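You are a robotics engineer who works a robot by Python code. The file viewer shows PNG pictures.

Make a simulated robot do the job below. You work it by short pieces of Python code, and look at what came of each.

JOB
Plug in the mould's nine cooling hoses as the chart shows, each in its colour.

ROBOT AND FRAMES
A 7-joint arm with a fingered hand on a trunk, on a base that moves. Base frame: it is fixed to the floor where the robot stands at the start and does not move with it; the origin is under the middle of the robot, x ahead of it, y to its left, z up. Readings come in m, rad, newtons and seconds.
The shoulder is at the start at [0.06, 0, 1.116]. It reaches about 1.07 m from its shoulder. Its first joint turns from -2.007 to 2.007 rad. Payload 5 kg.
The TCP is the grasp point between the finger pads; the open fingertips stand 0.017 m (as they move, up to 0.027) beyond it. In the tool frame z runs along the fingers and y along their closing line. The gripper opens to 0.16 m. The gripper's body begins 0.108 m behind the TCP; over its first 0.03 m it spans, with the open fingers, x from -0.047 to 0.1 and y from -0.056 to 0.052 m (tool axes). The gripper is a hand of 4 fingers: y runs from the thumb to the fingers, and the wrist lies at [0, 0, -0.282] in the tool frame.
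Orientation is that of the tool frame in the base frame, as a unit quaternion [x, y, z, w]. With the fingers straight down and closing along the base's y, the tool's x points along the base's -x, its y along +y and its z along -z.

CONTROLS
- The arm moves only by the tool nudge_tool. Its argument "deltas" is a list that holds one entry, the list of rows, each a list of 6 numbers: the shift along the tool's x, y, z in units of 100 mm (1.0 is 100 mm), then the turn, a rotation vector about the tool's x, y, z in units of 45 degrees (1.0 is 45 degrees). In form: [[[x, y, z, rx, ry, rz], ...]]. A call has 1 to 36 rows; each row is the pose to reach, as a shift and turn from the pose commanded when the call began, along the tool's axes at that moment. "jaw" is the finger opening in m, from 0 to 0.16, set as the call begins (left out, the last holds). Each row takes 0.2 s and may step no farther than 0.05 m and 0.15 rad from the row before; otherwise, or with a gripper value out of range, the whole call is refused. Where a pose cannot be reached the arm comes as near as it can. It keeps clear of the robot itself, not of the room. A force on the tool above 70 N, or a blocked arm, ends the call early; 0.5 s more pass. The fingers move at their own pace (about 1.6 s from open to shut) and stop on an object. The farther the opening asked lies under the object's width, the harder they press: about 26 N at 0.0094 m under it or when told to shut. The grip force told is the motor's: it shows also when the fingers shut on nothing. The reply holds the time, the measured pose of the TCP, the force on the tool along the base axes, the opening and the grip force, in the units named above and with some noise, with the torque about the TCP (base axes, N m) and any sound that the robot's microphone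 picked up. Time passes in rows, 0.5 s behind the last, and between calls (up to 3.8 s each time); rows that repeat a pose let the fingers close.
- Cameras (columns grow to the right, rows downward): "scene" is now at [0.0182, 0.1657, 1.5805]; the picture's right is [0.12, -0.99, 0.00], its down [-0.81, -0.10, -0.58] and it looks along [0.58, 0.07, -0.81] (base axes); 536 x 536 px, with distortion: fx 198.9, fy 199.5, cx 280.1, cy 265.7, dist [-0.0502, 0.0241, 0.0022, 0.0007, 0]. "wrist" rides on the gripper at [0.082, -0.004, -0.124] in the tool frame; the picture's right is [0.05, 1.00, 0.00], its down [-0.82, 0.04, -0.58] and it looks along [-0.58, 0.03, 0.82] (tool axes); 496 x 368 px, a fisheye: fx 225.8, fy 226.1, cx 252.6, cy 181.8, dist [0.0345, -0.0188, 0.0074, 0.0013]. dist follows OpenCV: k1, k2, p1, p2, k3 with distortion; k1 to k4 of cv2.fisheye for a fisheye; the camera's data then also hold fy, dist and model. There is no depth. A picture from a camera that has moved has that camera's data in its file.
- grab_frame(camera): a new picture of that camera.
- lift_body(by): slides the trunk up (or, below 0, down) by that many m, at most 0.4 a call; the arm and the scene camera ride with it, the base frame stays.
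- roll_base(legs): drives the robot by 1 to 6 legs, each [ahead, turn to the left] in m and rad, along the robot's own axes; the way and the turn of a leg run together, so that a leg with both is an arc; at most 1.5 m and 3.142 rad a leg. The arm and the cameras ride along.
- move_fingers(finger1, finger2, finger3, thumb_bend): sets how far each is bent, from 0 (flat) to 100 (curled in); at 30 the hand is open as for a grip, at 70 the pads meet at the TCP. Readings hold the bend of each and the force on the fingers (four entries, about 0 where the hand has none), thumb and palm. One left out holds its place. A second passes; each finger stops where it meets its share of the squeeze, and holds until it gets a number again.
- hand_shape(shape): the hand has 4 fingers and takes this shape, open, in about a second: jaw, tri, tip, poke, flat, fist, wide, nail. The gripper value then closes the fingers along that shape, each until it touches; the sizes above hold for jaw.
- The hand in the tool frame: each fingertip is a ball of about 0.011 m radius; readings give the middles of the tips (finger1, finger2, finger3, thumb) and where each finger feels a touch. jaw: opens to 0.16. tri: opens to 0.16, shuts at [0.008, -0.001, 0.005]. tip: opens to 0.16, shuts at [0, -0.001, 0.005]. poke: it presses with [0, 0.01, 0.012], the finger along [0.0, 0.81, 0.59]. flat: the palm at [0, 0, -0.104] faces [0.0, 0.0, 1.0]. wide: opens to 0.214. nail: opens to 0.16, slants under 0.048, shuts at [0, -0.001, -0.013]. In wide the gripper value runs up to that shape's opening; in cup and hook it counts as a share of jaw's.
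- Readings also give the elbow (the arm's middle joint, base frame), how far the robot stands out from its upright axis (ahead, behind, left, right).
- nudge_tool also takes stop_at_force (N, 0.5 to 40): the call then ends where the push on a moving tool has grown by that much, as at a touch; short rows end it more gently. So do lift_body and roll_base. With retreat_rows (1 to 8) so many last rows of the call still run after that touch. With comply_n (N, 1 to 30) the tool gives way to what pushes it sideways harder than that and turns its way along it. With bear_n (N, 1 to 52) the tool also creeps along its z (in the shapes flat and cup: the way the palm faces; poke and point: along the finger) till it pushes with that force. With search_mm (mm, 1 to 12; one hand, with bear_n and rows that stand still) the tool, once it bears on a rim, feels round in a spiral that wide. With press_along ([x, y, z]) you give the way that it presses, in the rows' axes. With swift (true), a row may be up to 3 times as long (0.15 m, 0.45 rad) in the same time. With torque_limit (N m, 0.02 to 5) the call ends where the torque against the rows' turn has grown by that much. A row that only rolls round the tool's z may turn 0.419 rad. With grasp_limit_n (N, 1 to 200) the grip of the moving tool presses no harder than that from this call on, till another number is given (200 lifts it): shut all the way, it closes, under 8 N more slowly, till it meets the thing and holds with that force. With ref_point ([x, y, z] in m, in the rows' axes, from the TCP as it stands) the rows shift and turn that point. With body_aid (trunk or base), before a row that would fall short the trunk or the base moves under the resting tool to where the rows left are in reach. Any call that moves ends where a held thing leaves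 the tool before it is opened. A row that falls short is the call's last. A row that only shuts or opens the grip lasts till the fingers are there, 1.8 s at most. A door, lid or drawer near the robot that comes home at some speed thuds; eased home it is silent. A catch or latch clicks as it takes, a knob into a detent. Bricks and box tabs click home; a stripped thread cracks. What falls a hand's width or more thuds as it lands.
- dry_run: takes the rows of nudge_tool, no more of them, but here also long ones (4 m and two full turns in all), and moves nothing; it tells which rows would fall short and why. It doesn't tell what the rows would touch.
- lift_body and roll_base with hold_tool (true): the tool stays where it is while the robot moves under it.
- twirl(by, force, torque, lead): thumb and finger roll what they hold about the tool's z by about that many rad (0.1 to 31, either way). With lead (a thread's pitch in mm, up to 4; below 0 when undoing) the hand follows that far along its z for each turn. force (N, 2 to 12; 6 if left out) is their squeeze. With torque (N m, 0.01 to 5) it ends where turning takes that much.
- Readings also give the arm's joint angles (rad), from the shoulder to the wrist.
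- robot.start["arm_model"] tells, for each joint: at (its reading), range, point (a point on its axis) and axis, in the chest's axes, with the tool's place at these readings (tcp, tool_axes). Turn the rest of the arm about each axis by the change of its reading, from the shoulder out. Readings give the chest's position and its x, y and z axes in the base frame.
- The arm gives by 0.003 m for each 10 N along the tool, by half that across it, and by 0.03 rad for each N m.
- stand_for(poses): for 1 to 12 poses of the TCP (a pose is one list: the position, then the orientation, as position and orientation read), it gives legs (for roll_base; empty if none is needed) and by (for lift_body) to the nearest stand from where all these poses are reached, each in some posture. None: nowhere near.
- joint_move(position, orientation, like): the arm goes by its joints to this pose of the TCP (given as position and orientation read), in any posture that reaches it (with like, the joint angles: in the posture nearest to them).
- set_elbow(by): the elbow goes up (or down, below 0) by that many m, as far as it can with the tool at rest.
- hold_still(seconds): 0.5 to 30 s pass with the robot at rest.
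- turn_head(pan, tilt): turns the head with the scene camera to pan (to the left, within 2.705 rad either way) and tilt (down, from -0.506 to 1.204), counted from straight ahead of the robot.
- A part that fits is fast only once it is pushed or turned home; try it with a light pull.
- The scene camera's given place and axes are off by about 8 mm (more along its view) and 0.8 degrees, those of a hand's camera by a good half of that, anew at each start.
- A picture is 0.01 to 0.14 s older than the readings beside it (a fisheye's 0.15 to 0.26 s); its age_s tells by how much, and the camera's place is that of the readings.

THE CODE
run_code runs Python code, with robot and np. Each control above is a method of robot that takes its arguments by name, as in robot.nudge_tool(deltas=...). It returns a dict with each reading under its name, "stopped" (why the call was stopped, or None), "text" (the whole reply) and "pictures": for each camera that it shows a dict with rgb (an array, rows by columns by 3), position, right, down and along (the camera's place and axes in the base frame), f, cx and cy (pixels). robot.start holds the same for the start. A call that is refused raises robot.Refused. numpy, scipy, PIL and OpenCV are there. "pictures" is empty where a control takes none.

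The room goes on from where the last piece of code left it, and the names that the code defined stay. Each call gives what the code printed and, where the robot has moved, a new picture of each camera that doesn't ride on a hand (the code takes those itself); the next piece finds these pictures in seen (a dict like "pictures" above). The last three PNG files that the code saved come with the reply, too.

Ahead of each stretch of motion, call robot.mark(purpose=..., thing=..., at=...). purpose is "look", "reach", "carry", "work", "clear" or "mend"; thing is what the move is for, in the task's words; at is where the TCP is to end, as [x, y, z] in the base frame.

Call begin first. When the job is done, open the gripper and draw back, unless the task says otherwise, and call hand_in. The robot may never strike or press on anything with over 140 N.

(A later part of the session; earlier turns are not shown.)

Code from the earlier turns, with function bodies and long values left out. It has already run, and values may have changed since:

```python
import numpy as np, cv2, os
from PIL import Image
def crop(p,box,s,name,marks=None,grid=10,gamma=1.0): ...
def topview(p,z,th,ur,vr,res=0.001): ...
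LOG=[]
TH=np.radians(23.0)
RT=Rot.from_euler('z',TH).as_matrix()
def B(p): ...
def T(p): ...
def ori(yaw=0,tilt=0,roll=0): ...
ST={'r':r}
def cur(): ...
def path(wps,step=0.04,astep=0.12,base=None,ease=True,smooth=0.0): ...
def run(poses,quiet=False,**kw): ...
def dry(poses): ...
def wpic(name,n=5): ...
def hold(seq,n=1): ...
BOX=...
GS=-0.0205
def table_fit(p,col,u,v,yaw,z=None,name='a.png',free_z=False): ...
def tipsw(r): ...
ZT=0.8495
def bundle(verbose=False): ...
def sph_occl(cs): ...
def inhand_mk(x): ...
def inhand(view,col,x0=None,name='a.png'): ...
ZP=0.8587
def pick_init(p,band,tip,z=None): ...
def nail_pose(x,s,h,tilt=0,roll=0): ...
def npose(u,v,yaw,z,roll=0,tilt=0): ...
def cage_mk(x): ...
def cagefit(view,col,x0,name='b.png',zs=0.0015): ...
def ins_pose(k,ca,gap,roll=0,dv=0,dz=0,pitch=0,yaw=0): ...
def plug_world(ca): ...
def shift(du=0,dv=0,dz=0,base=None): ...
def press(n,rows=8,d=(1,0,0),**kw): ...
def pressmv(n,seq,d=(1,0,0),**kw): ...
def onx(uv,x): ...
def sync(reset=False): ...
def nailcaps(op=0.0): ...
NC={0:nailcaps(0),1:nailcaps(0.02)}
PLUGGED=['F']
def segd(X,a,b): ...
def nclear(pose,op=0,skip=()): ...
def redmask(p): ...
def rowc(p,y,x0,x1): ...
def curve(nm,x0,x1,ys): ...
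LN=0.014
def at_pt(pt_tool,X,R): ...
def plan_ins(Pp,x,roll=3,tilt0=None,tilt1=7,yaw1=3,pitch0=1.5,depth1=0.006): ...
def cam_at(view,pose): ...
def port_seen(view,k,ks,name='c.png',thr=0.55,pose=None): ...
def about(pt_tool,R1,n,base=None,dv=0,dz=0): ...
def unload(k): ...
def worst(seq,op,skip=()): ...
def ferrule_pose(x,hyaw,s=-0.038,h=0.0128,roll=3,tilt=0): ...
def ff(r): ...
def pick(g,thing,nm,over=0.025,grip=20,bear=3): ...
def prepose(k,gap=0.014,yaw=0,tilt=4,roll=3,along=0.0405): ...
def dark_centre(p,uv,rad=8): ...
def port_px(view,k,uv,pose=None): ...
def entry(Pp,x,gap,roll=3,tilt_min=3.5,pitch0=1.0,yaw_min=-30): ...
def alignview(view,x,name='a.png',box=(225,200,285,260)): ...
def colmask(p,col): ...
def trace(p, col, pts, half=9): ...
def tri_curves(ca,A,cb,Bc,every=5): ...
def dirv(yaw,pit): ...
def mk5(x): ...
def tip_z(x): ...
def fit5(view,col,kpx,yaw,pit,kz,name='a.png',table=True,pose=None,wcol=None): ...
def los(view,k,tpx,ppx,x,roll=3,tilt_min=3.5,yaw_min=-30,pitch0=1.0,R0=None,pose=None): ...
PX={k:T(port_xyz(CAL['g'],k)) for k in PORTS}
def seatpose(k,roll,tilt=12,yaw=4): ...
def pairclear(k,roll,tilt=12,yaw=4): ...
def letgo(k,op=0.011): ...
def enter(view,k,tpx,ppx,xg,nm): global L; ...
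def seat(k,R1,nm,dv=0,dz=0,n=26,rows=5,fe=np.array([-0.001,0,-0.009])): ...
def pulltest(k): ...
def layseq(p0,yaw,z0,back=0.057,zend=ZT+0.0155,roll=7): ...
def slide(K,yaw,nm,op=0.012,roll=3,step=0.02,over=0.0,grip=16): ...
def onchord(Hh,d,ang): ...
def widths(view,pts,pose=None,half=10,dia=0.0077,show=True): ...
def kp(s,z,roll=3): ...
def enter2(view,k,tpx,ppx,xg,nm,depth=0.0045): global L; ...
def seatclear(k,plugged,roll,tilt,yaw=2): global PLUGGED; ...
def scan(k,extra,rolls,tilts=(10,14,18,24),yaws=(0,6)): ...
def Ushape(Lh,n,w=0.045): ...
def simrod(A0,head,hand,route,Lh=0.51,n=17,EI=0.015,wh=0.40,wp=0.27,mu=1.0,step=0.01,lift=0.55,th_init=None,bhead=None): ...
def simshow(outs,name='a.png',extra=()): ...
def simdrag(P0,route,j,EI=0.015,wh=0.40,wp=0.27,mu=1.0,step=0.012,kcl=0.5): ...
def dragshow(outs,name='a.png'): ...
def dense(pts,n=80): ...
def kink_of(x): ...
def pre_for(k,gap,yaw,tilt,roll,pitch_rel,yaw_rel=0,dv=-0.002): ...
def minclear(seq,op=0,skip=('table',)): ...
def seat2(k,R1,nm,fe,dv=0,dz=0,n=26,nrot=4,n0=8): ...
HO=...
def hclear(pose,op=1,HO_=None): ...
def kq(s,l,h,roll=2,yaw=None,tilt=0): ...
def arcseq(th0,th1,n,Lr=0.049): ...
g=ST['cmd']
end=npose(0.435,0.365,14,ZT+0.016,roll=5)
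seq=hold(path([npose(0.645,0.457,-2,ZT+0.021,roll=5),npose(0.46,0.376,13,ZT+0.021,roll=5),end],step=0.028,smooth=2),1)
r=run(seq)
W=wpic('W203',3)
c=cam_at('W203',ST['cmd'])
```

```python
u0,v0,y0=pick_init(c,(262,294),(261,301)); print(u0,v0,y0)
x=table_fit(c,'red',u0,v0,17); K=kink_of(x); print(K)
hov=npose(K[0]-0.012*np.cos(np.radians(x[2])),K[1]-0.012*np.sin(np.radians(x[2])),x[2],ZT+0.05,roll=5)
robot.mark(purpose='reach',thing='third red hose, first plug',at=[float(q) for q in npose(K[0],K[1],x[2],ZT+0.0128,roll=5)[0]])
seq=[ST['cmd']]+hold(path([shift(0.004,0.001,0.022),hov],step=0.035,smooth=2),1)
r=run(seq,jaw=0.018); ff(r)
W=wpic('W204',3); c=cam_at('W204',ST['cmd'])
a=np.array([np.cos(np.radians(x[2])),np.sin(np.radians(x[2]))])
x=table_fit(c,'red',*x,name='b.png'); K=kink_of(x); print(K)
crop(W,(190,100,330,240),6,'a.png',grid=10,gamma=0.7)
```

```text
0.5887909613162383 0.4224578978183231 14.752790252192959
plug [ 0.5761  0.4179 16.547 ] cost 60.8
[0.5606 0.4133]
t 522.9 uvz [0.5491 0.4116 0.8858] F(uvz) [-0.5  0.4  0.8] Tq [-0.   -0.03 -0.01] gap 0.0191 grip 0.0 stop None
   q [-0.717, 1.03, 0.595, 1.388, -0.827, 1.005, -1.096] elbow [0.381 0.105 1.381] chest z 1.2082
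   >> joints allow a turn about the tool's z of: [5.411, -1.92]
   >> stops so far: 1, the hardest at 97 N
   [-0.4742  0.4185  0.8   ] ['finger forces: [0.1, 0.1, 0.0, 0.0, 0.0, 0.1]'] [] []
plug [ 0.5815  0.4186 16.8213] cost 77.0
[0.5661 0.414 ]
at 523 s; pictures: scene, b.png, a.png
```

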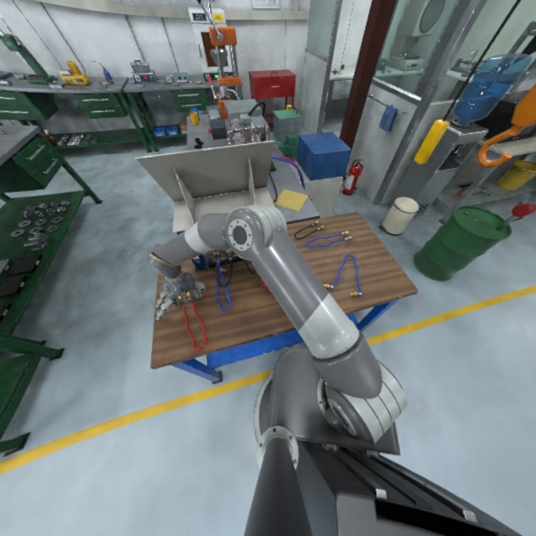

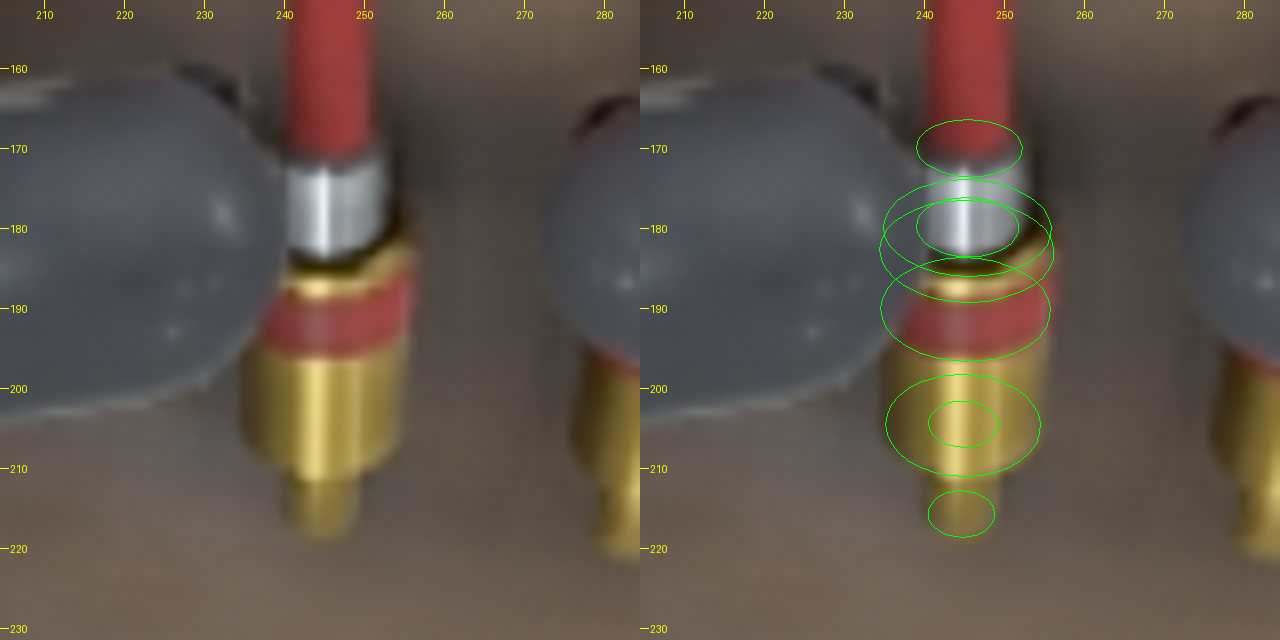

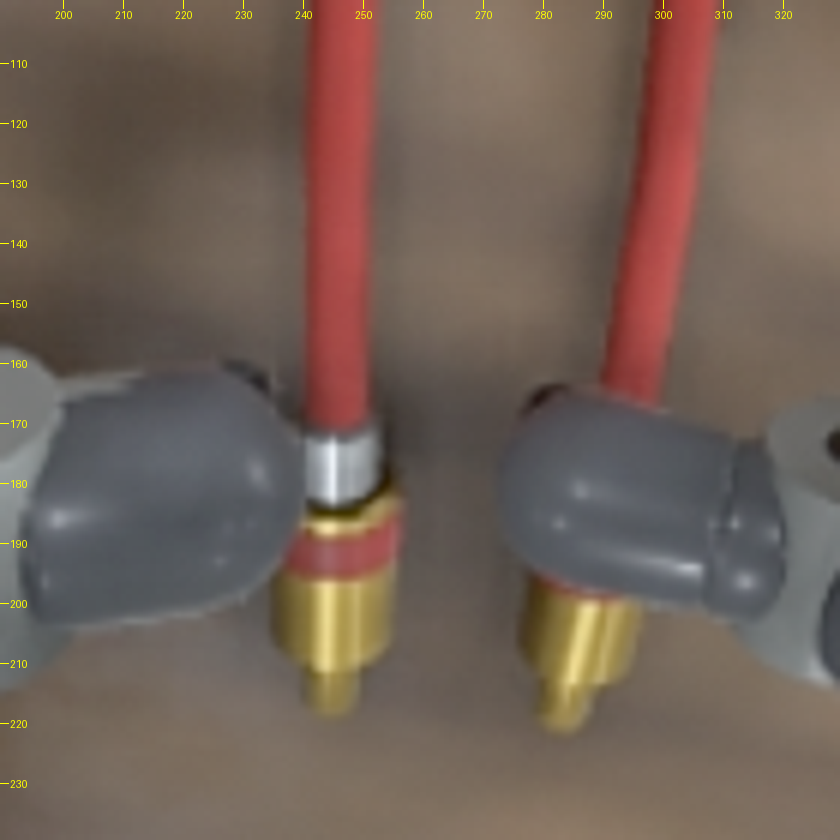

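```python
x2=table_fit(c,'red',*pick_init(c,(287,193),(283,219)),name='a.png'); K2=kink_of(x2); print(K2)
def plugclear(pose,x2,op=1):
    P,Rr,N=NC[op]; X=(P@pose[1].T+pose[0])@RT
    k=np.r_[kink_of(x2),ZP]; a=np.array([np.cos(np.radians(x2[2])),np.sin(np.radians(x2[2])),0])
    d=np.min([segd(X,k+0.018*a,k+0.03*a)-0.0087,segd(X,k+0.003*a,k+0.01*a)-0.0053,segd(X,k-0.08*a-[0,0,0.004],k)-0.0035],0)-Rr; i=d.argmin(); return round(d[i],4),N[i]
for ro in (4,6,9):
    g=ferrule_pose(x,x[2],s=-0.0355,roll=ro); print(ro,plugclear(g,x2),plugclear(g,x2,0),nclear(g,1))
print(GS)
```

```text
plug [ 0.5759  0.4572 14.5   ] cost 248.1
[0.5603 0.4532]
4 (np.float64(-0.0056), 'f20') (np.float64(-0.0052), 'f21') {'table': (0.0004, 'th0'), 'hose9': (0.0704, 'th2'), 'hose5': (0.09, 'th2'), 'foot': (0.1071, 'wrist0')}
6 (np.float64(-0.0045), 'f20') (np.float64(-0.0039), 'f21') {'table': (-0.0007, 'th1'), 'hose9': (0.0698, 'th2'), 'hose5': (0.0881, 'th2'), 'foot': (0.1042, 'wrist0')}
9 (np.float64(-0.0028), 'f20') (np.float64(-0.002), 'f21') {'table': (-0.0031, 'th1'), 'hose9': (0.0693, 'th2'), 'hose5': (0.082, 'body0'), 'foot': (0.1001, 'wrist0')}
-0.0205
at 523 s; pictures: a.png
```

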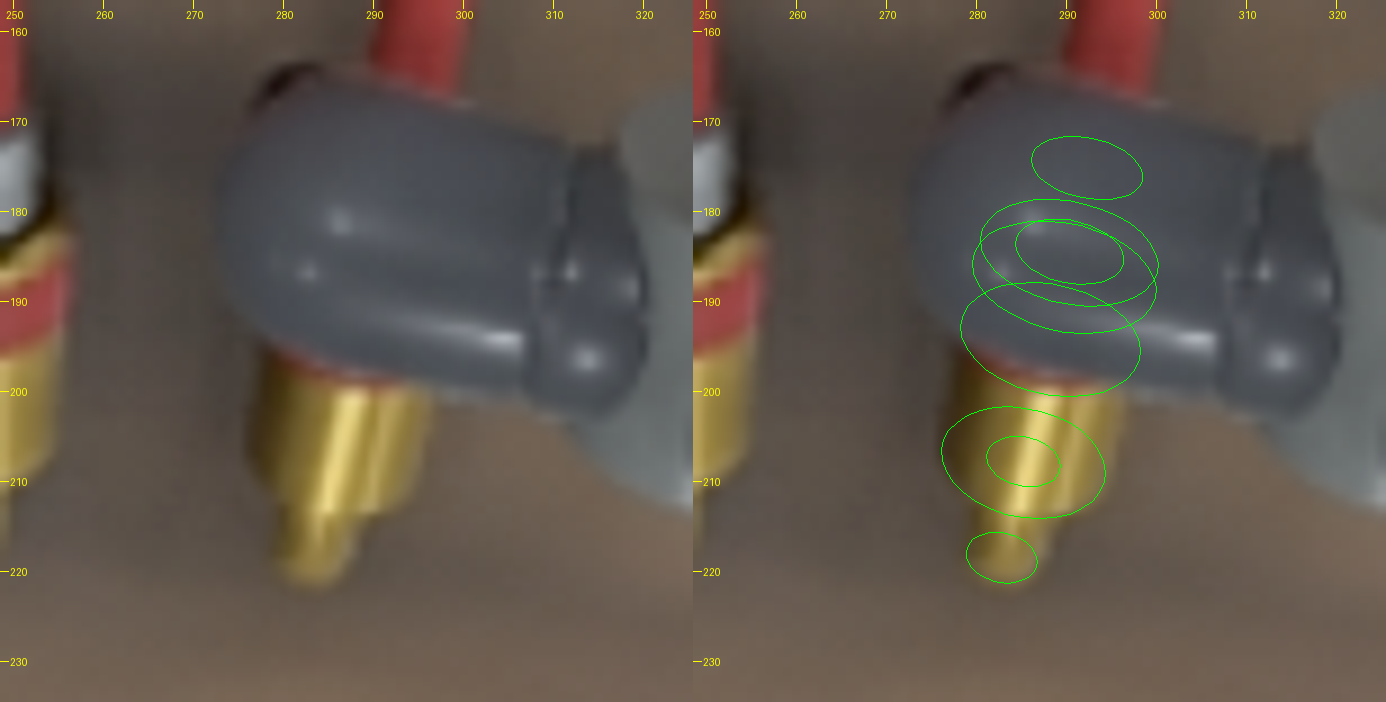

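```python
for dy in (0,6,10,14):
  for ti in (0,5):
    g=ferrule_pose(x,x[2]+dy,s=-0.0355,roll=5,tilt=ti); print(dy,ti,plugclear(g,x2),plugclear(g,x2,0),nclear(g,1)['table'])
P,Rr,N=NC[1]
for n in ('f20','f21','f22','th0','th1'):
    m=np.array(N)==n; print(n,P[m][[0,-1]],Rr[m][[0,-1]])
```

```text
0 0 (np.float64(-0.0051), 'f20') (np.float64(-0.0046), 'f21') (0.0, 'th0')
0 5 (np.float64(-0.005), 'f20') (np.float64(-0.0046), 'f21') (-0.0, 'th0')
6 0 (np.float64(-0.0047), 'f20') (np.float64(-0.0043), 'f21') (0.0, 'th0')
6 5 (np.float64(-0.0047), 'f20') (np.float64(-0.0043), 'f21') (-0.0, 'th0')
10 0 (np.float64(-0.0045), 'f20') (np.float64(-0.004), 'f21') (0.0, 'th0')
10 5 (np.float64(-0.0045), 'f20') (np.float64(-0.004), 'f21') (-0.0, 'th0')
14 0 (np.float64(-0.0044), 'f20') (np.float64(-0.0037), 'f21') (0.0, 'th0')
14 5 (np.float64(-0.0044), 'f20') (np.float64(-0.0037), 'f21') (-0.0, 'th0')
f20 [[ 0.      0.0203 -0.0115]
 [ 0.      0.0455 -0.0165]] [0.011 0.011]
f21 [[ 0.      0.0455 -0.0165]
 [ 0.      0.066  -0.0506]] [0.012 0.012]
f22 [[ 0.      0.066  -0.0506]
 [ 0.      0.042  -0.11  ]] [0.013 0.013]
th0 [[ 0.     -0.0254 -0.0143]
 [ 0.     -0.048  -0.0174]] [0.012 0.012]
th1 [[ 0.     -0.048  -0.0174]
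 [ 0.     -0.068  -0.0514]] [0.013 0.013]
at 523 s; pictures: none, as the robot has not moved
```

```python
g=ferrule_pose(x,x[2]+4,s=-0.0358,h=0.0138,roll=6.5); print(plugclear(g,x2),nclear(g,1)['table'])
seq=path([shift(-0.001,0,0.014,base=g),g],step=0.012)
r=run(seq,jaw=0.016,stop_at_force=4); ff(r)
W=wpic('W205',3); crop(W,(205,140,305,240),8,'a.png',grid=5,gamma=0.6)
x5=fit5('W205','red',(254,174),x[2],0,ZP,name='b.png',pose=cur())
```

```text
(np.float64(-0.0032), 'f20') (-0.0001, 'th1')
t 524.9 uvz [0.5664 0.4171 0.8499] F(uvz) [-0.7  0.4  2.9] Tq [ 0.09 -0.03  0.02] gap 0.0155 grip 0.2 stop None
   q [-0.716, 1.129, 0.597, 1.297, -0.841, 0.997, -1.206] elbow [0.395 0.11  1.344] chest z 1.2083
   >> touch: [-, [-0.0063, 0.0328, -0.0074], -, -]
   >> joints allow a turn about the tool's z of: [5.411, -1.92]
   >> stops so far: 1, the hardest at 97 N
   [-0.6973  0.4046  2.9   ] ['finger forces: [0.0, 2.4, 0.0, 0.0, 0.3, 0.0]'] ['touch: [-, [-0.0063, 0.0328, -0.0074], -, -]'] []
kink [0.5662 0.4136 0.8577] yaw 16.4 pitch -1.1 cost 59 tipz 0.8484 in tool [ 0.0014 -0.0023 -0.0081] axis [-1.   -0.07  0.01]
at 525 s; pictures: scene, a.png, b.png
```

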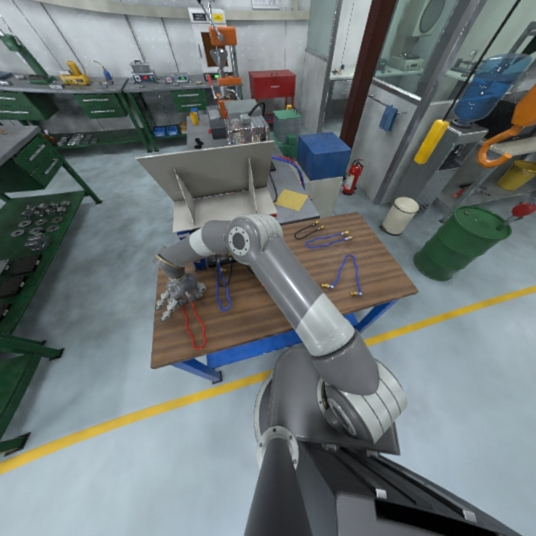

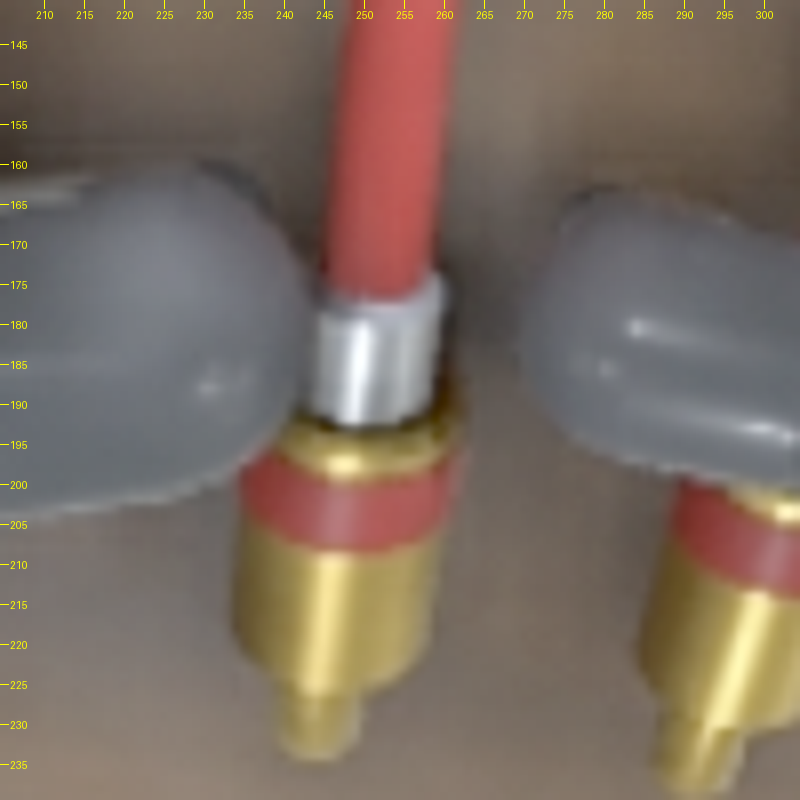

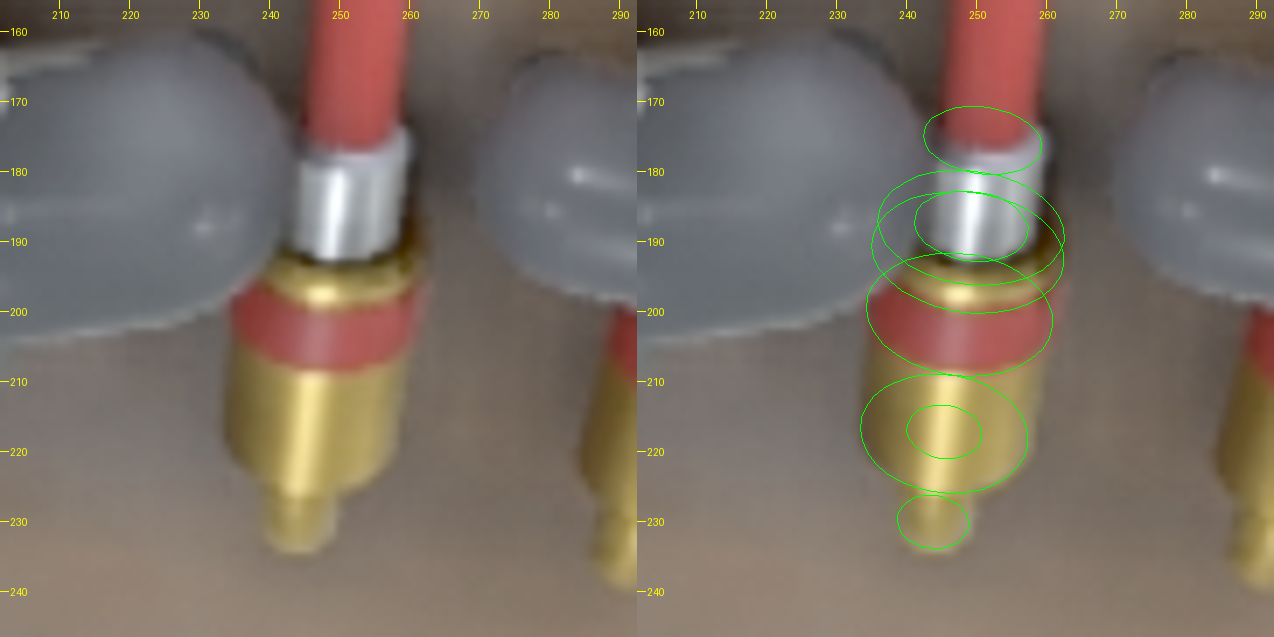

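```python
g=shift(0,0,0.0005)
r=run([g,g],jaw=0,grasp_limit_n=18); ff(r)
robot.mark(purpose='carry',thing='third red hose, first plug to port 7',at=[float(q) for q in B(PX['7']+[-0.05,0,-0.008])])
if r['finger_gap']<0.006:
    r=run(hold([shift(0,0,0.004),shift(0,0,0.012),shift(0,0,0.024)],0),grasp_limit_n=12); ff(r)
W=wpic('W206',3); crop(W,(205,140,305,250),8,'a.png',grid=5,gamma=0.6)
xg=cagefit('W206','red',[-0.001,-0.007,0.036,3,-2])
for ro in (-20,-24,-28,-32,-36):
    print(ro,[ (ti,yw,seatclear('7',PLUGGED,ro,ti,yw)) for ti,yw in ((10,4),(14,6))])
```

```text
t 526.5 uvz [0.5664 0.4174 0.8496] F(uvz) [-0.6  1.   2.7] Tq [0.1  0.01 0.02] gap 0.005 grip 18.2 stop None
   q [-0.716, 1.129, 0.597, 1.295, -0.84, 0.995, -1.206] elbow [0.395 0.11  1.344] chest z 1.2083
   >> touch: [-, [-0.0007, 0.0073, -0.0101], -, [-0.0006, -0.0057, -0.0103]]
   >> joints allow a turn about the tool's z of: [5.411, -1.92]
   >> stops so far: 1, the hardest at 97 N
   [-0.647   1.0351  2.7   ] ['finger forces: [0.0, 12.5, 0.0, 0.1, 11.1, 0.1]'] ['touch: [-, [-0.0007, 0.0073, -0.0101], -, [-0.0006, -0.0057, -0.0103]]'] []
t 527.5 uvz [0.5674 0.4163 0.874 ] F(uvz) [-0.2 -0.2 -0.5] Tq [-0.04 -0.01 -0.01] gap 0.0042 grip 5.9 stop None
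   q [-0.709, 1.089, 0.606, 1.309, -0.833, 1.028, -1.218] elbow [0.389 0.105 1.357] chest z 1.2082
   >> touch: [-, [-0.0004, 0.0042, -0.0093], -, [-0.0017, -0.0063, -0.0102]]
   >> joints allow a turn about the tool's z of: [5.411, -1.92]
   >> stops so far: 1, the hardest at 97 N
   [-0.2093 -0.2371 -0.5   ] ['finger forces: [0.0, 4.6, 0.0, 0.1, 4.6, 0.1]'] ['touch: [-, [-0.0004, 0.0042, -0.0093], -, [-0.0017, -0.0063, -0.0102]]'] []
cage: y 0.0003 z -0.0071 along 0.0369 pitch 0.9 yaw -3.9 cost 52
-20 [(10, 4, {'hose4': (-0.0021, 'th2'), 'plug4': (-0.0008, 'th2'), 'top': (0.0023, 'body0'), 'foot': (0.0041, 'body0')}), (14, 6, {'hose4': (-0.0028, 'th2'), 'plug4': (-0.0006, 'th2'), 'plug5': (0.0045, 'f31'), 'mould': (0.0089, 'f30')})]
-24 [(10, 4, {'hose4': (0.0027, 'th2'), 'top': (0.0029, 'body0'), 'plug4': (0.0036, 'th2'), 'mould': (0.005, 'f30')}), (14, 6, {'hose4': (0.0018, 'th2'), 'plug4': (0.0035, 'th2'), 'plug5': (0.0063, 'f31'), 'plug9': (0.0072, 'f30')})]
-28 [(10, 4, {'top': (0.0035, 'body0'), 'mould': (0.0048, 'f30'), 'foot': (0.006, 'body0'), 'plug9': (0.0072, 'f30')}), (14, 6, {'plug9': (0.0063, 'f30'), 'hose4': (0.0067, 'th2'), 'plug5': (0.0076, 'f31'), 'plug4': (0.0081, 'th2')})]
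-32 [(10, 4, {'top': (0.0041, 'body0'), 'mould': (0.0045, 'f30'), 'hose10': (0.0067, 'f10'), 'plug5': (0.0072, 'f32')}), (14, 6, {'hose10': (0.0043, 'f10'), 'mould': (0.0079, 'f30'), 'plug9': (0.0079, 'f30'), 'plug5': (0.0083, 'f31')})]
-36 [(10, 4, {'hose10': (0.0031, 'f10'), 'mould': (0.0042, 'f30'), 'top': (0.0047, 'body0'), 'plug5': (0.0066, 'f32')}), (14, 6, {'hose10': (0.0003, 'f10'), 'mould': (0.0075, 'f30'), 'plug5': (0.0076, 'f32'), 'plug10': (0.0093, 'f30')})]
at 528 s; pictures: scene, a.png, b.png
```

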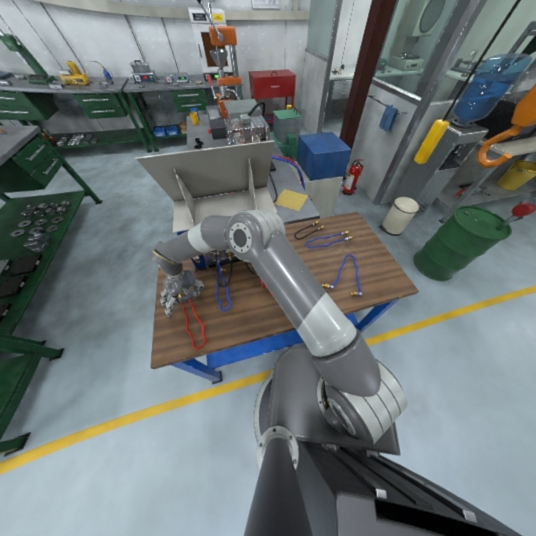

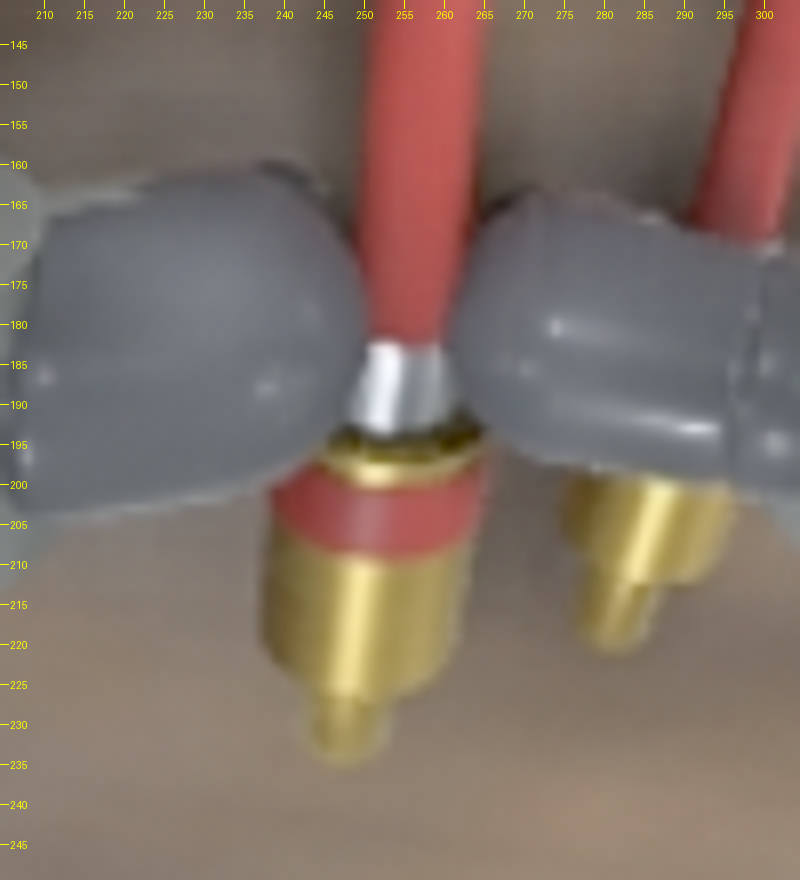

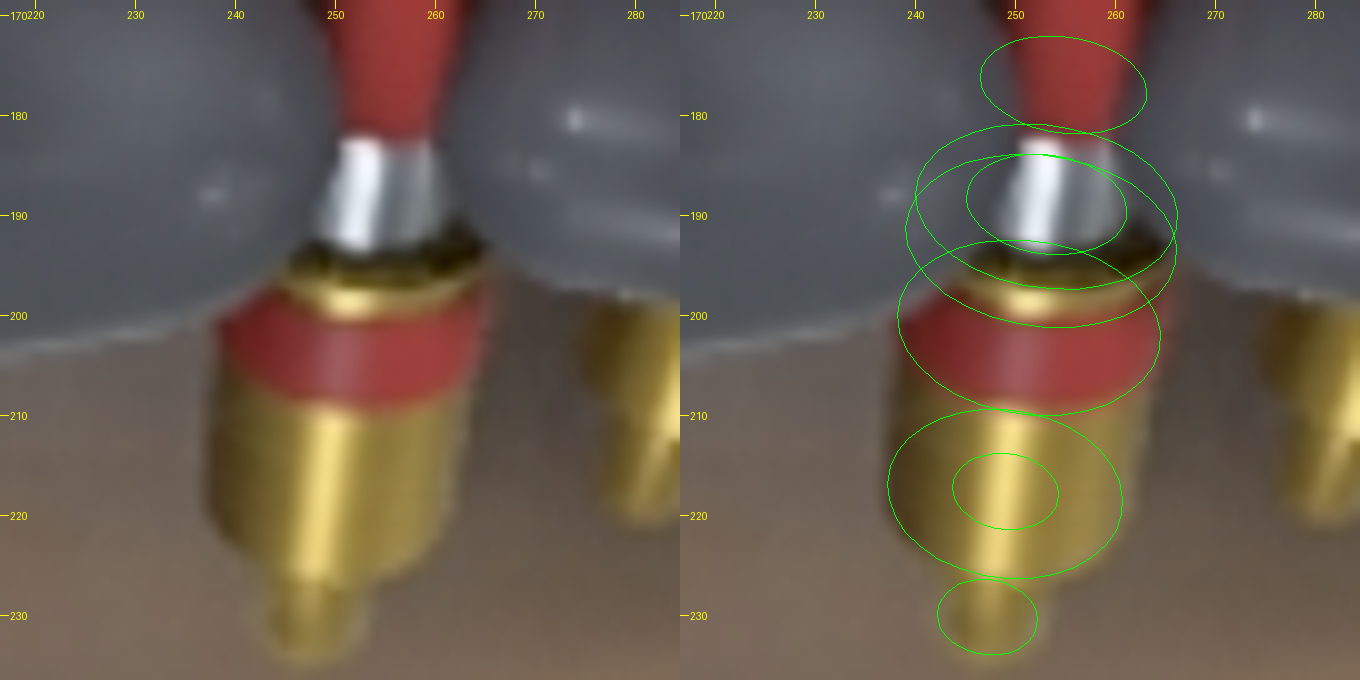

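```python
print({k:np.round(v,3).tolist() for k,v in HO.items() if '5' in k or '10' in k or '11' in k or '8' in k}); print(HO.keys())
pre=pre_for('7',0.02,3,6,-29,-2,-3.9)
print(T(pre[0]),nclear(pre,0),hclear(pre,0))
wps=[(B([0.56,0.385,0.96]),ori(16,2,2)),(B([0.585,0.25,1.055]),ori(8,5,-20)),shift(-0.008,0,0.075,base=pre),pre]
seq=hold(path(wps,step=0.032,smooth=2.5),1)
for s in seq: print(T(s[0]).round(3),hclear(s,0))
print(dry(seq)['text'].split('\n')[0])
```

```text
{}
dict_keys(['F', 'E', '12'])
[0.6631 0.1365 0.9588] {'hose4': (0.0041, 'th2'), 'hose10': (0.0069, 'f10'), 'plug10': (0.0149, 'f30'), 'hose8': (0.0161, 'th1')} {'plug10': (0.0149, 'f30'), 'h12': (0.0715, 'th0'), 'hE': (0.1106, 'th1')}
[0.565 0.413 0.885] {'blue': (0.1053, 'body0'), 'foot': (0.1058, 'wrist0'), 'h12': (0.2617, 'th2')}
[0.563 0.404 0.91 ] {'foot': (0.1088, 'body0'), 'top': (0.1093, 'body0'), 'h12': (0.2583, 'th2')}
[0.562 0.393 0.938] {'foot': (0.107, 'body0'), 'top': (0.1113, 'body0'), 'h12': (0.258, 'th2')}
[0.562 0.378 0.963] {'foot': (0.1094, 'body0'), 'top': (0.112, 'body0'), 'h12': (0.2565, 'th2')}
[0.566 0.355 0.981] {'foot': (0.1085, 'body0'), 'top': (0.1097, 'body0'), 'h12': (0.2497, 'th2')}
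[0.57  0.33  0.998] {'foot': (0.1073, 'body0'), 'top': (0.1099, 'body0'), 'h12': (0.2431, 'th1')}
[0.575 0.306 1.016] {'foot': (0.1078, 'body0'), 'top': (0.1128, 'body0'), 'h12': (0.2339, 'th1')}
[0.579 0.281 1.033] {'foot': (0.1107, 'body0'), 'chart': (0.1157, 'body0'), 'top': (0.1177, 'body0')}
[0.585 0.256 1.049] {'chart': (0.1127, 'body0'), 'foot': (0.1135, 'body0'), 'top': (0.1172, 'f32')}
[0.597 0.231 1.051] {'top': (0.1018, 'f32'), 'chart': (0.102, 'body0'), 'plug5': (0.1021, 'f30')}
[0.613 0.205 1.047] {'plug5': (0.0713, 'f30'), 'top': (0.0853, 'f32'), 'foot': (0.0856, 'body0')}
[0.628 0.18  1.042] {'plug5': (0.043, 'f30'), 'foot': (0.0679, 'body0'), 'h12': (0.17, 'th0')}
[0.644 0.155 1.037] {'plug5': (0.0237, 'f30'), 'foot': (0.0504, 'body0'), 'h12': (0.1497, 'f20')}
[0.655 0.139 1.023] {'plug5': (0.0205, 'f30'), 'foot': (0.0373, 'body0'), 'h12': (0.1267, 'f20')}
[0.659 0.136 0.996] {'plug5': (0.0208, 'f31'), 'h12': (0.1027, 'f20'), 'hE': (0.1239, 'th1')}
[0.662 0.136 0.969] {'plug10': (0.0159, 'f30'), 'h12': (0.0798, 'th0'), 'hE': (0.1135, 'th1')}
[0.663 0.136 0.959] {'plug10': (0.0149, 'f30'), 'h12': (0.0715, 'th0'), 'hE': (0.1106, 'th1')}
[0.663 0.136 0.959] {'plug10': (0.0149, 'f30'), 'h12': (0.0715, 'th0'), 'hE': (0.1106, 'th1')}
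every row is in reach
at 528 s; pictures: scene
```

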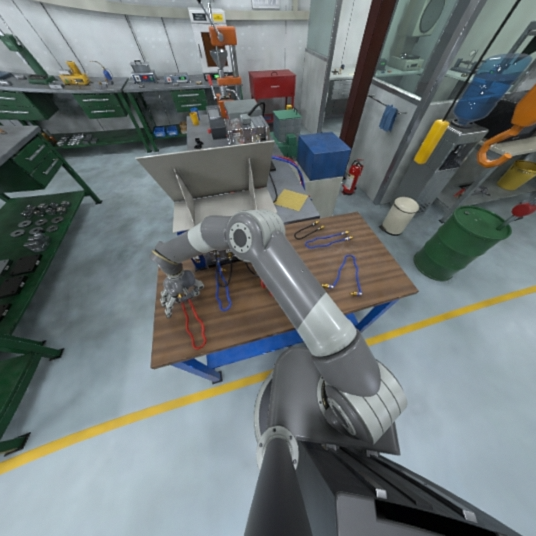

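```python
up=shift(-0.006,0.004,0.062,base=pre)
seq=hold(path(wps[:2]+[shift(-0.012,0.012,0.08,base=pre),up],step=0.03,smooth=2.5),1)
r=run(seq); ff(r)
W=wpic('W207',3); Image.fromarray(W['rgb']).resize((992,736),Image.LANCZOS).save('a.png')
xg=cagefit('W207','red',xg)
```

```text
t 531.1 uvz [0.6562 0.1408 1.02  ] F(uvz) [ 0.4 -0.2  0.5] Tq [ 0.02 -0.01 -0.01] gap 0.0033 grip 12.1 stop None
   q [-0.703, 0.778, 0.274, 1.429, -1.157, 1.438, -1.176] elbow [0.336 0.076 1.458] chest z 1.2086
   >> touch: [-, [-0.0004, 0.0053, -0.0091], -, [-0.0028, -0.0064, -0.0102]]
   >> joints allow a turn about the tool's z of: [5.585, -1.745]
   >> stops so far: 1, the hardest at 97 N
   [ 0.3682 -0.1563  0.5   ] ['finger forces: [0.1, 8.5, 0.1, 0.0, 7.1, 0.1]'] ['touch: [-, [-0.0004, 0.0053, -0.0091], -, [-0.0028, -0.0064, -0.0102]]'] []
cage: y 0.0013 z -0.0049 along 0.0377 pitch -13.7 yaw -4.5 cost 103
at 532 s; pictures: scene, a.png, b.png
```

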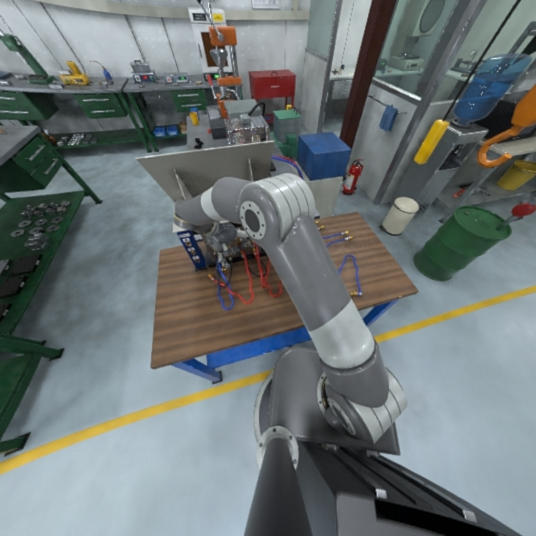

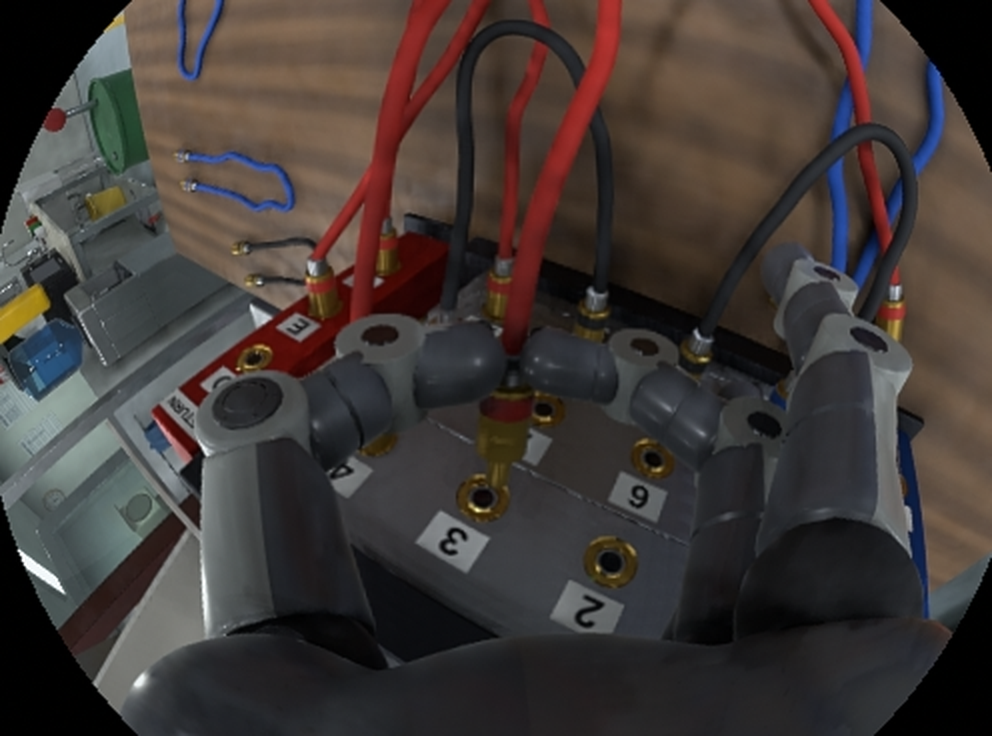

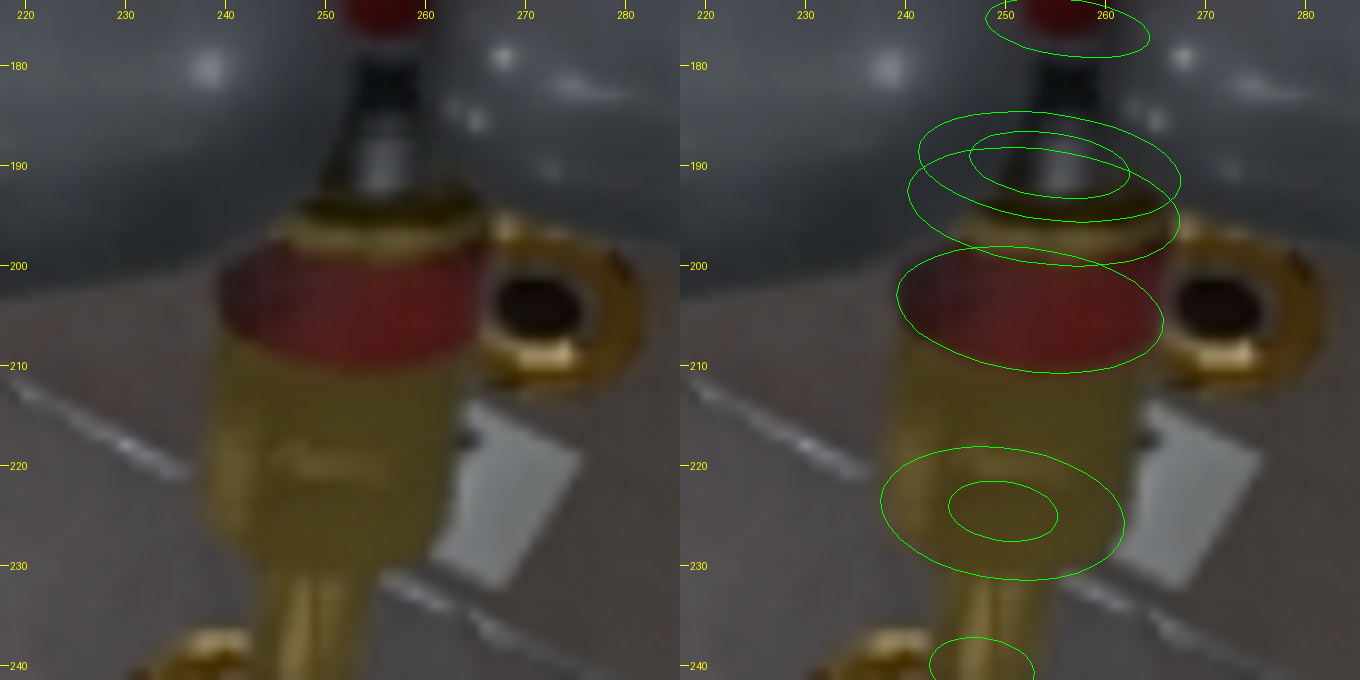

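```python
def entscan(k,xg,rolls,tilts,yaws,dep=0.003,minc=0.002,top=8,soft=-0.001):
    c_,a_=cage_mk(xg); nt=c_+LN*a_; out=[]
    for ro in rolls:
        for ti in tilts:
            for yw in yaws:
                R=ori(yw,ti,ro); g=at_pt(nt,PX[k]+[dep,-0.001,0.001],R); o=nclear(g,0,skip=('table',)); d=RT.T@R@a_
                hard=min([v[0] for kk,v in o.items() if not kk.startswith('hose')]+[0.03]); so=min([v[0] for kk,v in o.items() if kk.startswith('hose')]+[0.03])
                if hard>minc and so>soft: out.append((round(np.degrees(np.arccos(d[0])),1),ro,ti,yw,d.round(2).tolist(),o))
    out.sort(key=lambda q:q[0])
    for q in out[:top]: print(q)
entscan('7',xg,(-26,-29,-32,-35,-38),(-4,-2,0,2,4,6),(-6,-3,0,3,6))
```

```text
(np.float64(21.2), -29, 6, 3, [0.93, 0.14, 0.33], {'hose4': (0.0005, 'th2'), 'hose10': (0.0024, 'f10'), 'top': (0.0026, 'body0'), 'plug10': (0.004, 'f30')})
at 532 s; pictures: none, as the robot has not moved
```

```python
entscan('7',xg,(-26,-29,-32),(0,2,4,6,8),(-6,-3,0,3,6),dep=0.003,minc=-0.002,soft=-0.004,top=14)
c_,a_=cage_mk(xg); nt=c_+LN*a_
for ti in (-2,0,2,4,6):
    g=at_pt(nt,PX['7']+[0.003,-0.001,0.001],ori(0,ti,-29)); print(ti,T(g[0]),nclear(g,0))
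print(BOX)
P,Rr,N=NC[0]
for n in ('body0','body1','wrist0','th2','f10','f30','f31','f32'):
    m=np.array(N)==n
    if m.any(): print(n,P[m].min(0),P[m].max(0),Rr[m][[0,-1]])
print(set(N))
```

```text
(np.float64(19.1), -26, 4, 3, [0.95, 0.11, 0.31], {'top': (-0.0015, 'body0'), 'hose4': (-0.0013, 'th2'), 'foot': (0.0006, 'body0'), 'plug4': (0.0027, 'th2')})
(np.float64(19.2), -29, 4, 3, [0.94, 0.13, 0.3], {'top': (-0.0012, 'body0'), 'hose4': (0.001, 'th2'), 'foot': (0.0011, 'body0'), 'hose10': (0.0041, 'f10')})
(np.float64(19.4), -32, 4, 3, [0.94, 0.14, 0.3], {'top': (-0.0007, 'body0'), 'hose10': (0.0006, 'f10'), 'plug10': (0.0014, 'f30'), 'foot': (0.0016, 'body0')})
(np.float64(19.4), -32, 6, -3, [0.94, 0.06, 0.33], {'top': (0.0001, 'body0'), 'foot': (0.0017, 'body0'), 'mould': (0.002, 'f30'), 'plug10': (0.0031, 'f30')})
(np.float64(19.6), -29, 6, -3, [0.94, 0.04, 0.33], {'top': (0.0002, 'body0'), 'mould': (0.0018, 'f30'), 'foot': (0.0018, 'body0'), 'hose4': (0.0059, 'th2')})
(np.float64(19.8), -26, 6, -3, [0.94, 0.03, 0.34], {'top': (-0.0, 'body0'), 'mould': (0.0016, 'f30'), 'foot': (0.0022, 'body0'), 'hose4': (0.0038, 'th2')})
(np.float64(20.2), -26, 6, 0, [0.94, 0.08, 0.34], {'hose4': (0.0011, 'th2'), 'top': (0.0013, 'body0'), 'foot': (0.0039, 'body0'), 'mould': (0.0064, 'f30')})
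(np.float64(20.2), -29, 6, 0, [0.94, 0.09, 0.33], {'top': (0.0014, 'body0'), 'hose4': (0.0031, 'th2'), 'foot': (0.0039, 'body0'), 'plug10': (0.0051, 'f30')})
(np.float64(20.2), -32, 6, 0, [0.94, 0.11, 0.33], {'top': (0.0016, 'body0'), 'plug10': (0.0022, 'f30'), 'hose10': (0.0032, 'f11'), 'foot': (0.0042, 'body0')})
(np.float64(20.3), -26, 4, 6, [0.94, 0.16, 0.31], {'hose4': (-0.0037, 'th2'), 'top': (-0.0007, 'body0'), 'plug4': (-0.0006, 'th2'), 'foot': (0.002, 'body0')})
(np.float64(20.6), -29, 4, 6, [0.94, 0.18, 0.3], {'hose4': (-0.0015, 'th2'), 'hose10': (-0.0003, 'f10'), 'top': (-0.0001, 'body0'), 'plug4': (0.0013, 'th2')})
(np.float64(20.8), -32, 4, 6, [0.93, 0.19, 0.3], {'hose10': (-0.0039, 'f10'), 'top': (0.0006, 'body0'), 'plug10': (0.0007, 'f30'), 'hose4': (0.0011, 'th2')})
(np.float64(21.1), -26, 6, 3, [0.93, 0.13, 0.34], {'hose4': (-0.0014, 'th2'), 'top': (0.0022, 'body0'), 'plug4': (0.0032, 'th2'), 'foot': (0.0053, 'body0')})
(np.float64(21.2), -29, 6, 3, [0.93, 0.14, 0.33], {'hose4': (0.0005, 'th2'), 'hose10': (0.0024, 'f10'), 'top': (0.0026, 'body0'), 'plug10': (0.004, 'f30')})
-2 [0.6854 0.138  0.9607] {'foot': (-0.0159, 'body0'), 'top': (-0.0148, 'body0'), 'chart': (-0.0052, 'wrist0'), 'mould': (-0.0048, 'body0')}
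0 [0.6859 0.1371 0.9592] {'foot': (-0.0109, 'body0'), 'top': (-0.0098, 'body0'), 'chart': (0.0001, 'body0'), 'mould': (0.0002, 'body0')}
2 [0.6865 0.1363 0.9576] {'top': (-0.0061, 'body0'), 'foot': (-0.0059, 'body0'), 'mould': (0.0039, 'body0'), 'hose4': (0.0043, 'th2')}
4 [0.6872 0.1355 0.9561] {'top': (-0.0023, 'body0'), 'foot': (-0.001, 'body0'), 'hose4': (0.0037, 'th2'), 'plug10': (0.0054, 'f30')}
6 [0.688  0.1346 0.9547] {'top': (0.0014, 'body0'), 'hose4': (0.0031, 'th2'), 'foot': (0.0039, 'body0'), 'plug10': (0.0051, 'f30')}
{'table': ([0.32, -0.63, 0.8], [0.92, 0.57, 0.8495]), 'mould': ([np.float64(0.7350853546092486), 0.054, 0.85], [0.9, 0.294, 1.085]), 'top': ([np.float64(0.7250853546092486), 0.025, 1.085], [0.9, 0.324, 1.108]), 'bot': ([np.float64(0.7230853546092486), 0.025, 0.85], [0.9, 0.324, 0.872]), 'red': ([np.float64(0.7350853546092486), -0.036, 0.85], [0.785, 0.014, 1.097]), 'blue': ([np.float64(0.7350853546092486), 0.334, 0.85], [0.785, 0.384, 1.097]), 'foot': ([0.724, -0.04, 1.115], [0.92, 0.39, 1.125]), 'chart': ([0.735, -0.04, 1.115], [0.92, 0.39, 1.39])}
body0 [-0.028 -0.035 -0.16 ] [-0.028  0.035 -0.125] [0.021 0.021]
wrist0 [ 0.     0.    -0.282] [ 0.    0.   -0.16] [0.045 0.045]
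th2 [ 0.    -0.062 -0.11 ] [ 0.     -0.042  -0.0514] [0.015 0.015]
f10 [ 0.03   0.095 -0.02 ] [ 0.03   0.106 -0.001] [0.011 0.011]
f30 [-0.03   0.095 -0.02 ] [-0.03   0.106 -0.001] [0.011 0.011]
f31 [-0.03   0.074 -0.056] [-0.03   0.095 -0.02 ] [0.012 0.012]
f32 [-0.03   0.042 -0.11 ] [-0.03   0.074 -0.056] [0.013 0.013]
{'wrist0', 'f21', 'f20', 'f11', 'f12', 'f31', 'th2', 'f10', 'th0', 'cam0', 'f22', 'body0', 'th1', 'f30', 'f32'}
at 532 s; pictures: none, as the robot has not moved
```

```python
R0=ori(0.5,7,-29)
L=los('W207','7',(247.6,241.0),(270.6,204.0),xg,R0=R0)
g=L['at'](-0.007); print(T(g[0]),nclear(g,0))
seq=hold(path([shift(-0.012,0.002,0.022,base=g),g],step=0.018,smooth=2),1); minclear(seq,0)
r=run(seq,stop_at_force=6); ff(r)
W=wpic('W208',3); crop(W,(205,160,295,270),8,'a.png',grid=5,gamma=0.55)
xg=cagefit('W208','red',xg)
Image.fromarray(W['rgb']).resize((992,736),Image.LANCZOS).save('c.png')
```

```text
port [0.733  0.1423 0.9749] tip now [0.7049 0.1515 1.042 ] ray [ 0.84 -0.24 -0.48]
[0.6782 0.135  0.957 ] {'hose4': (0.0029, 'th2'), 'hose10': (0.0067, 'f10'), 'plug10': (0.007, 'f30'), 'top': (0.0136, 'body0')}
min clear (0.0029, 'hose4', 'th2') row 4 end (0.0029, 'hose4', 'th2')
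t 534.7 uvz [0.6765 0.1344 0.9567] F(uvz) [-0.6  0.1  1.6] Tq [0.2  0.2  0.13] gap 0.0033 grip 12.2 stop None
   q [-0.705, 0.911, 0.251, 1.36, -1.166, 1.368, -1.103] elbow [0.365 0.085 1.415] chest z 1.2086
   >> touch: [-, [-0.001, 0.0052, -0.0089], [-0.0301, 0.0869, 0.0064], [-0.0026, -0.0067, -0.0092]]
   >> joints allow a turn about the tool's z of: [5.411, -1.92]
   >> stops so far: 1, the hardest at 97 N
   [-0.6304  0.0503  1.6   ] ['finger forces: [0.0, 8.4, 1.2, 0.1, 6.8, 0.0]'] ['touch: [-, [-0.001, 0.0052, -0.0089], [-0.0301, 0.0869, 0.0064], [-0.0026, -0.0067, -0.0092]]'] []
cage: y 0.0010 z -0.0044 along 0.0379 pitch -9.5 yaw -4.6 cost 163
at 535 s; pictures: scene, a.png, b.png, c.png
```

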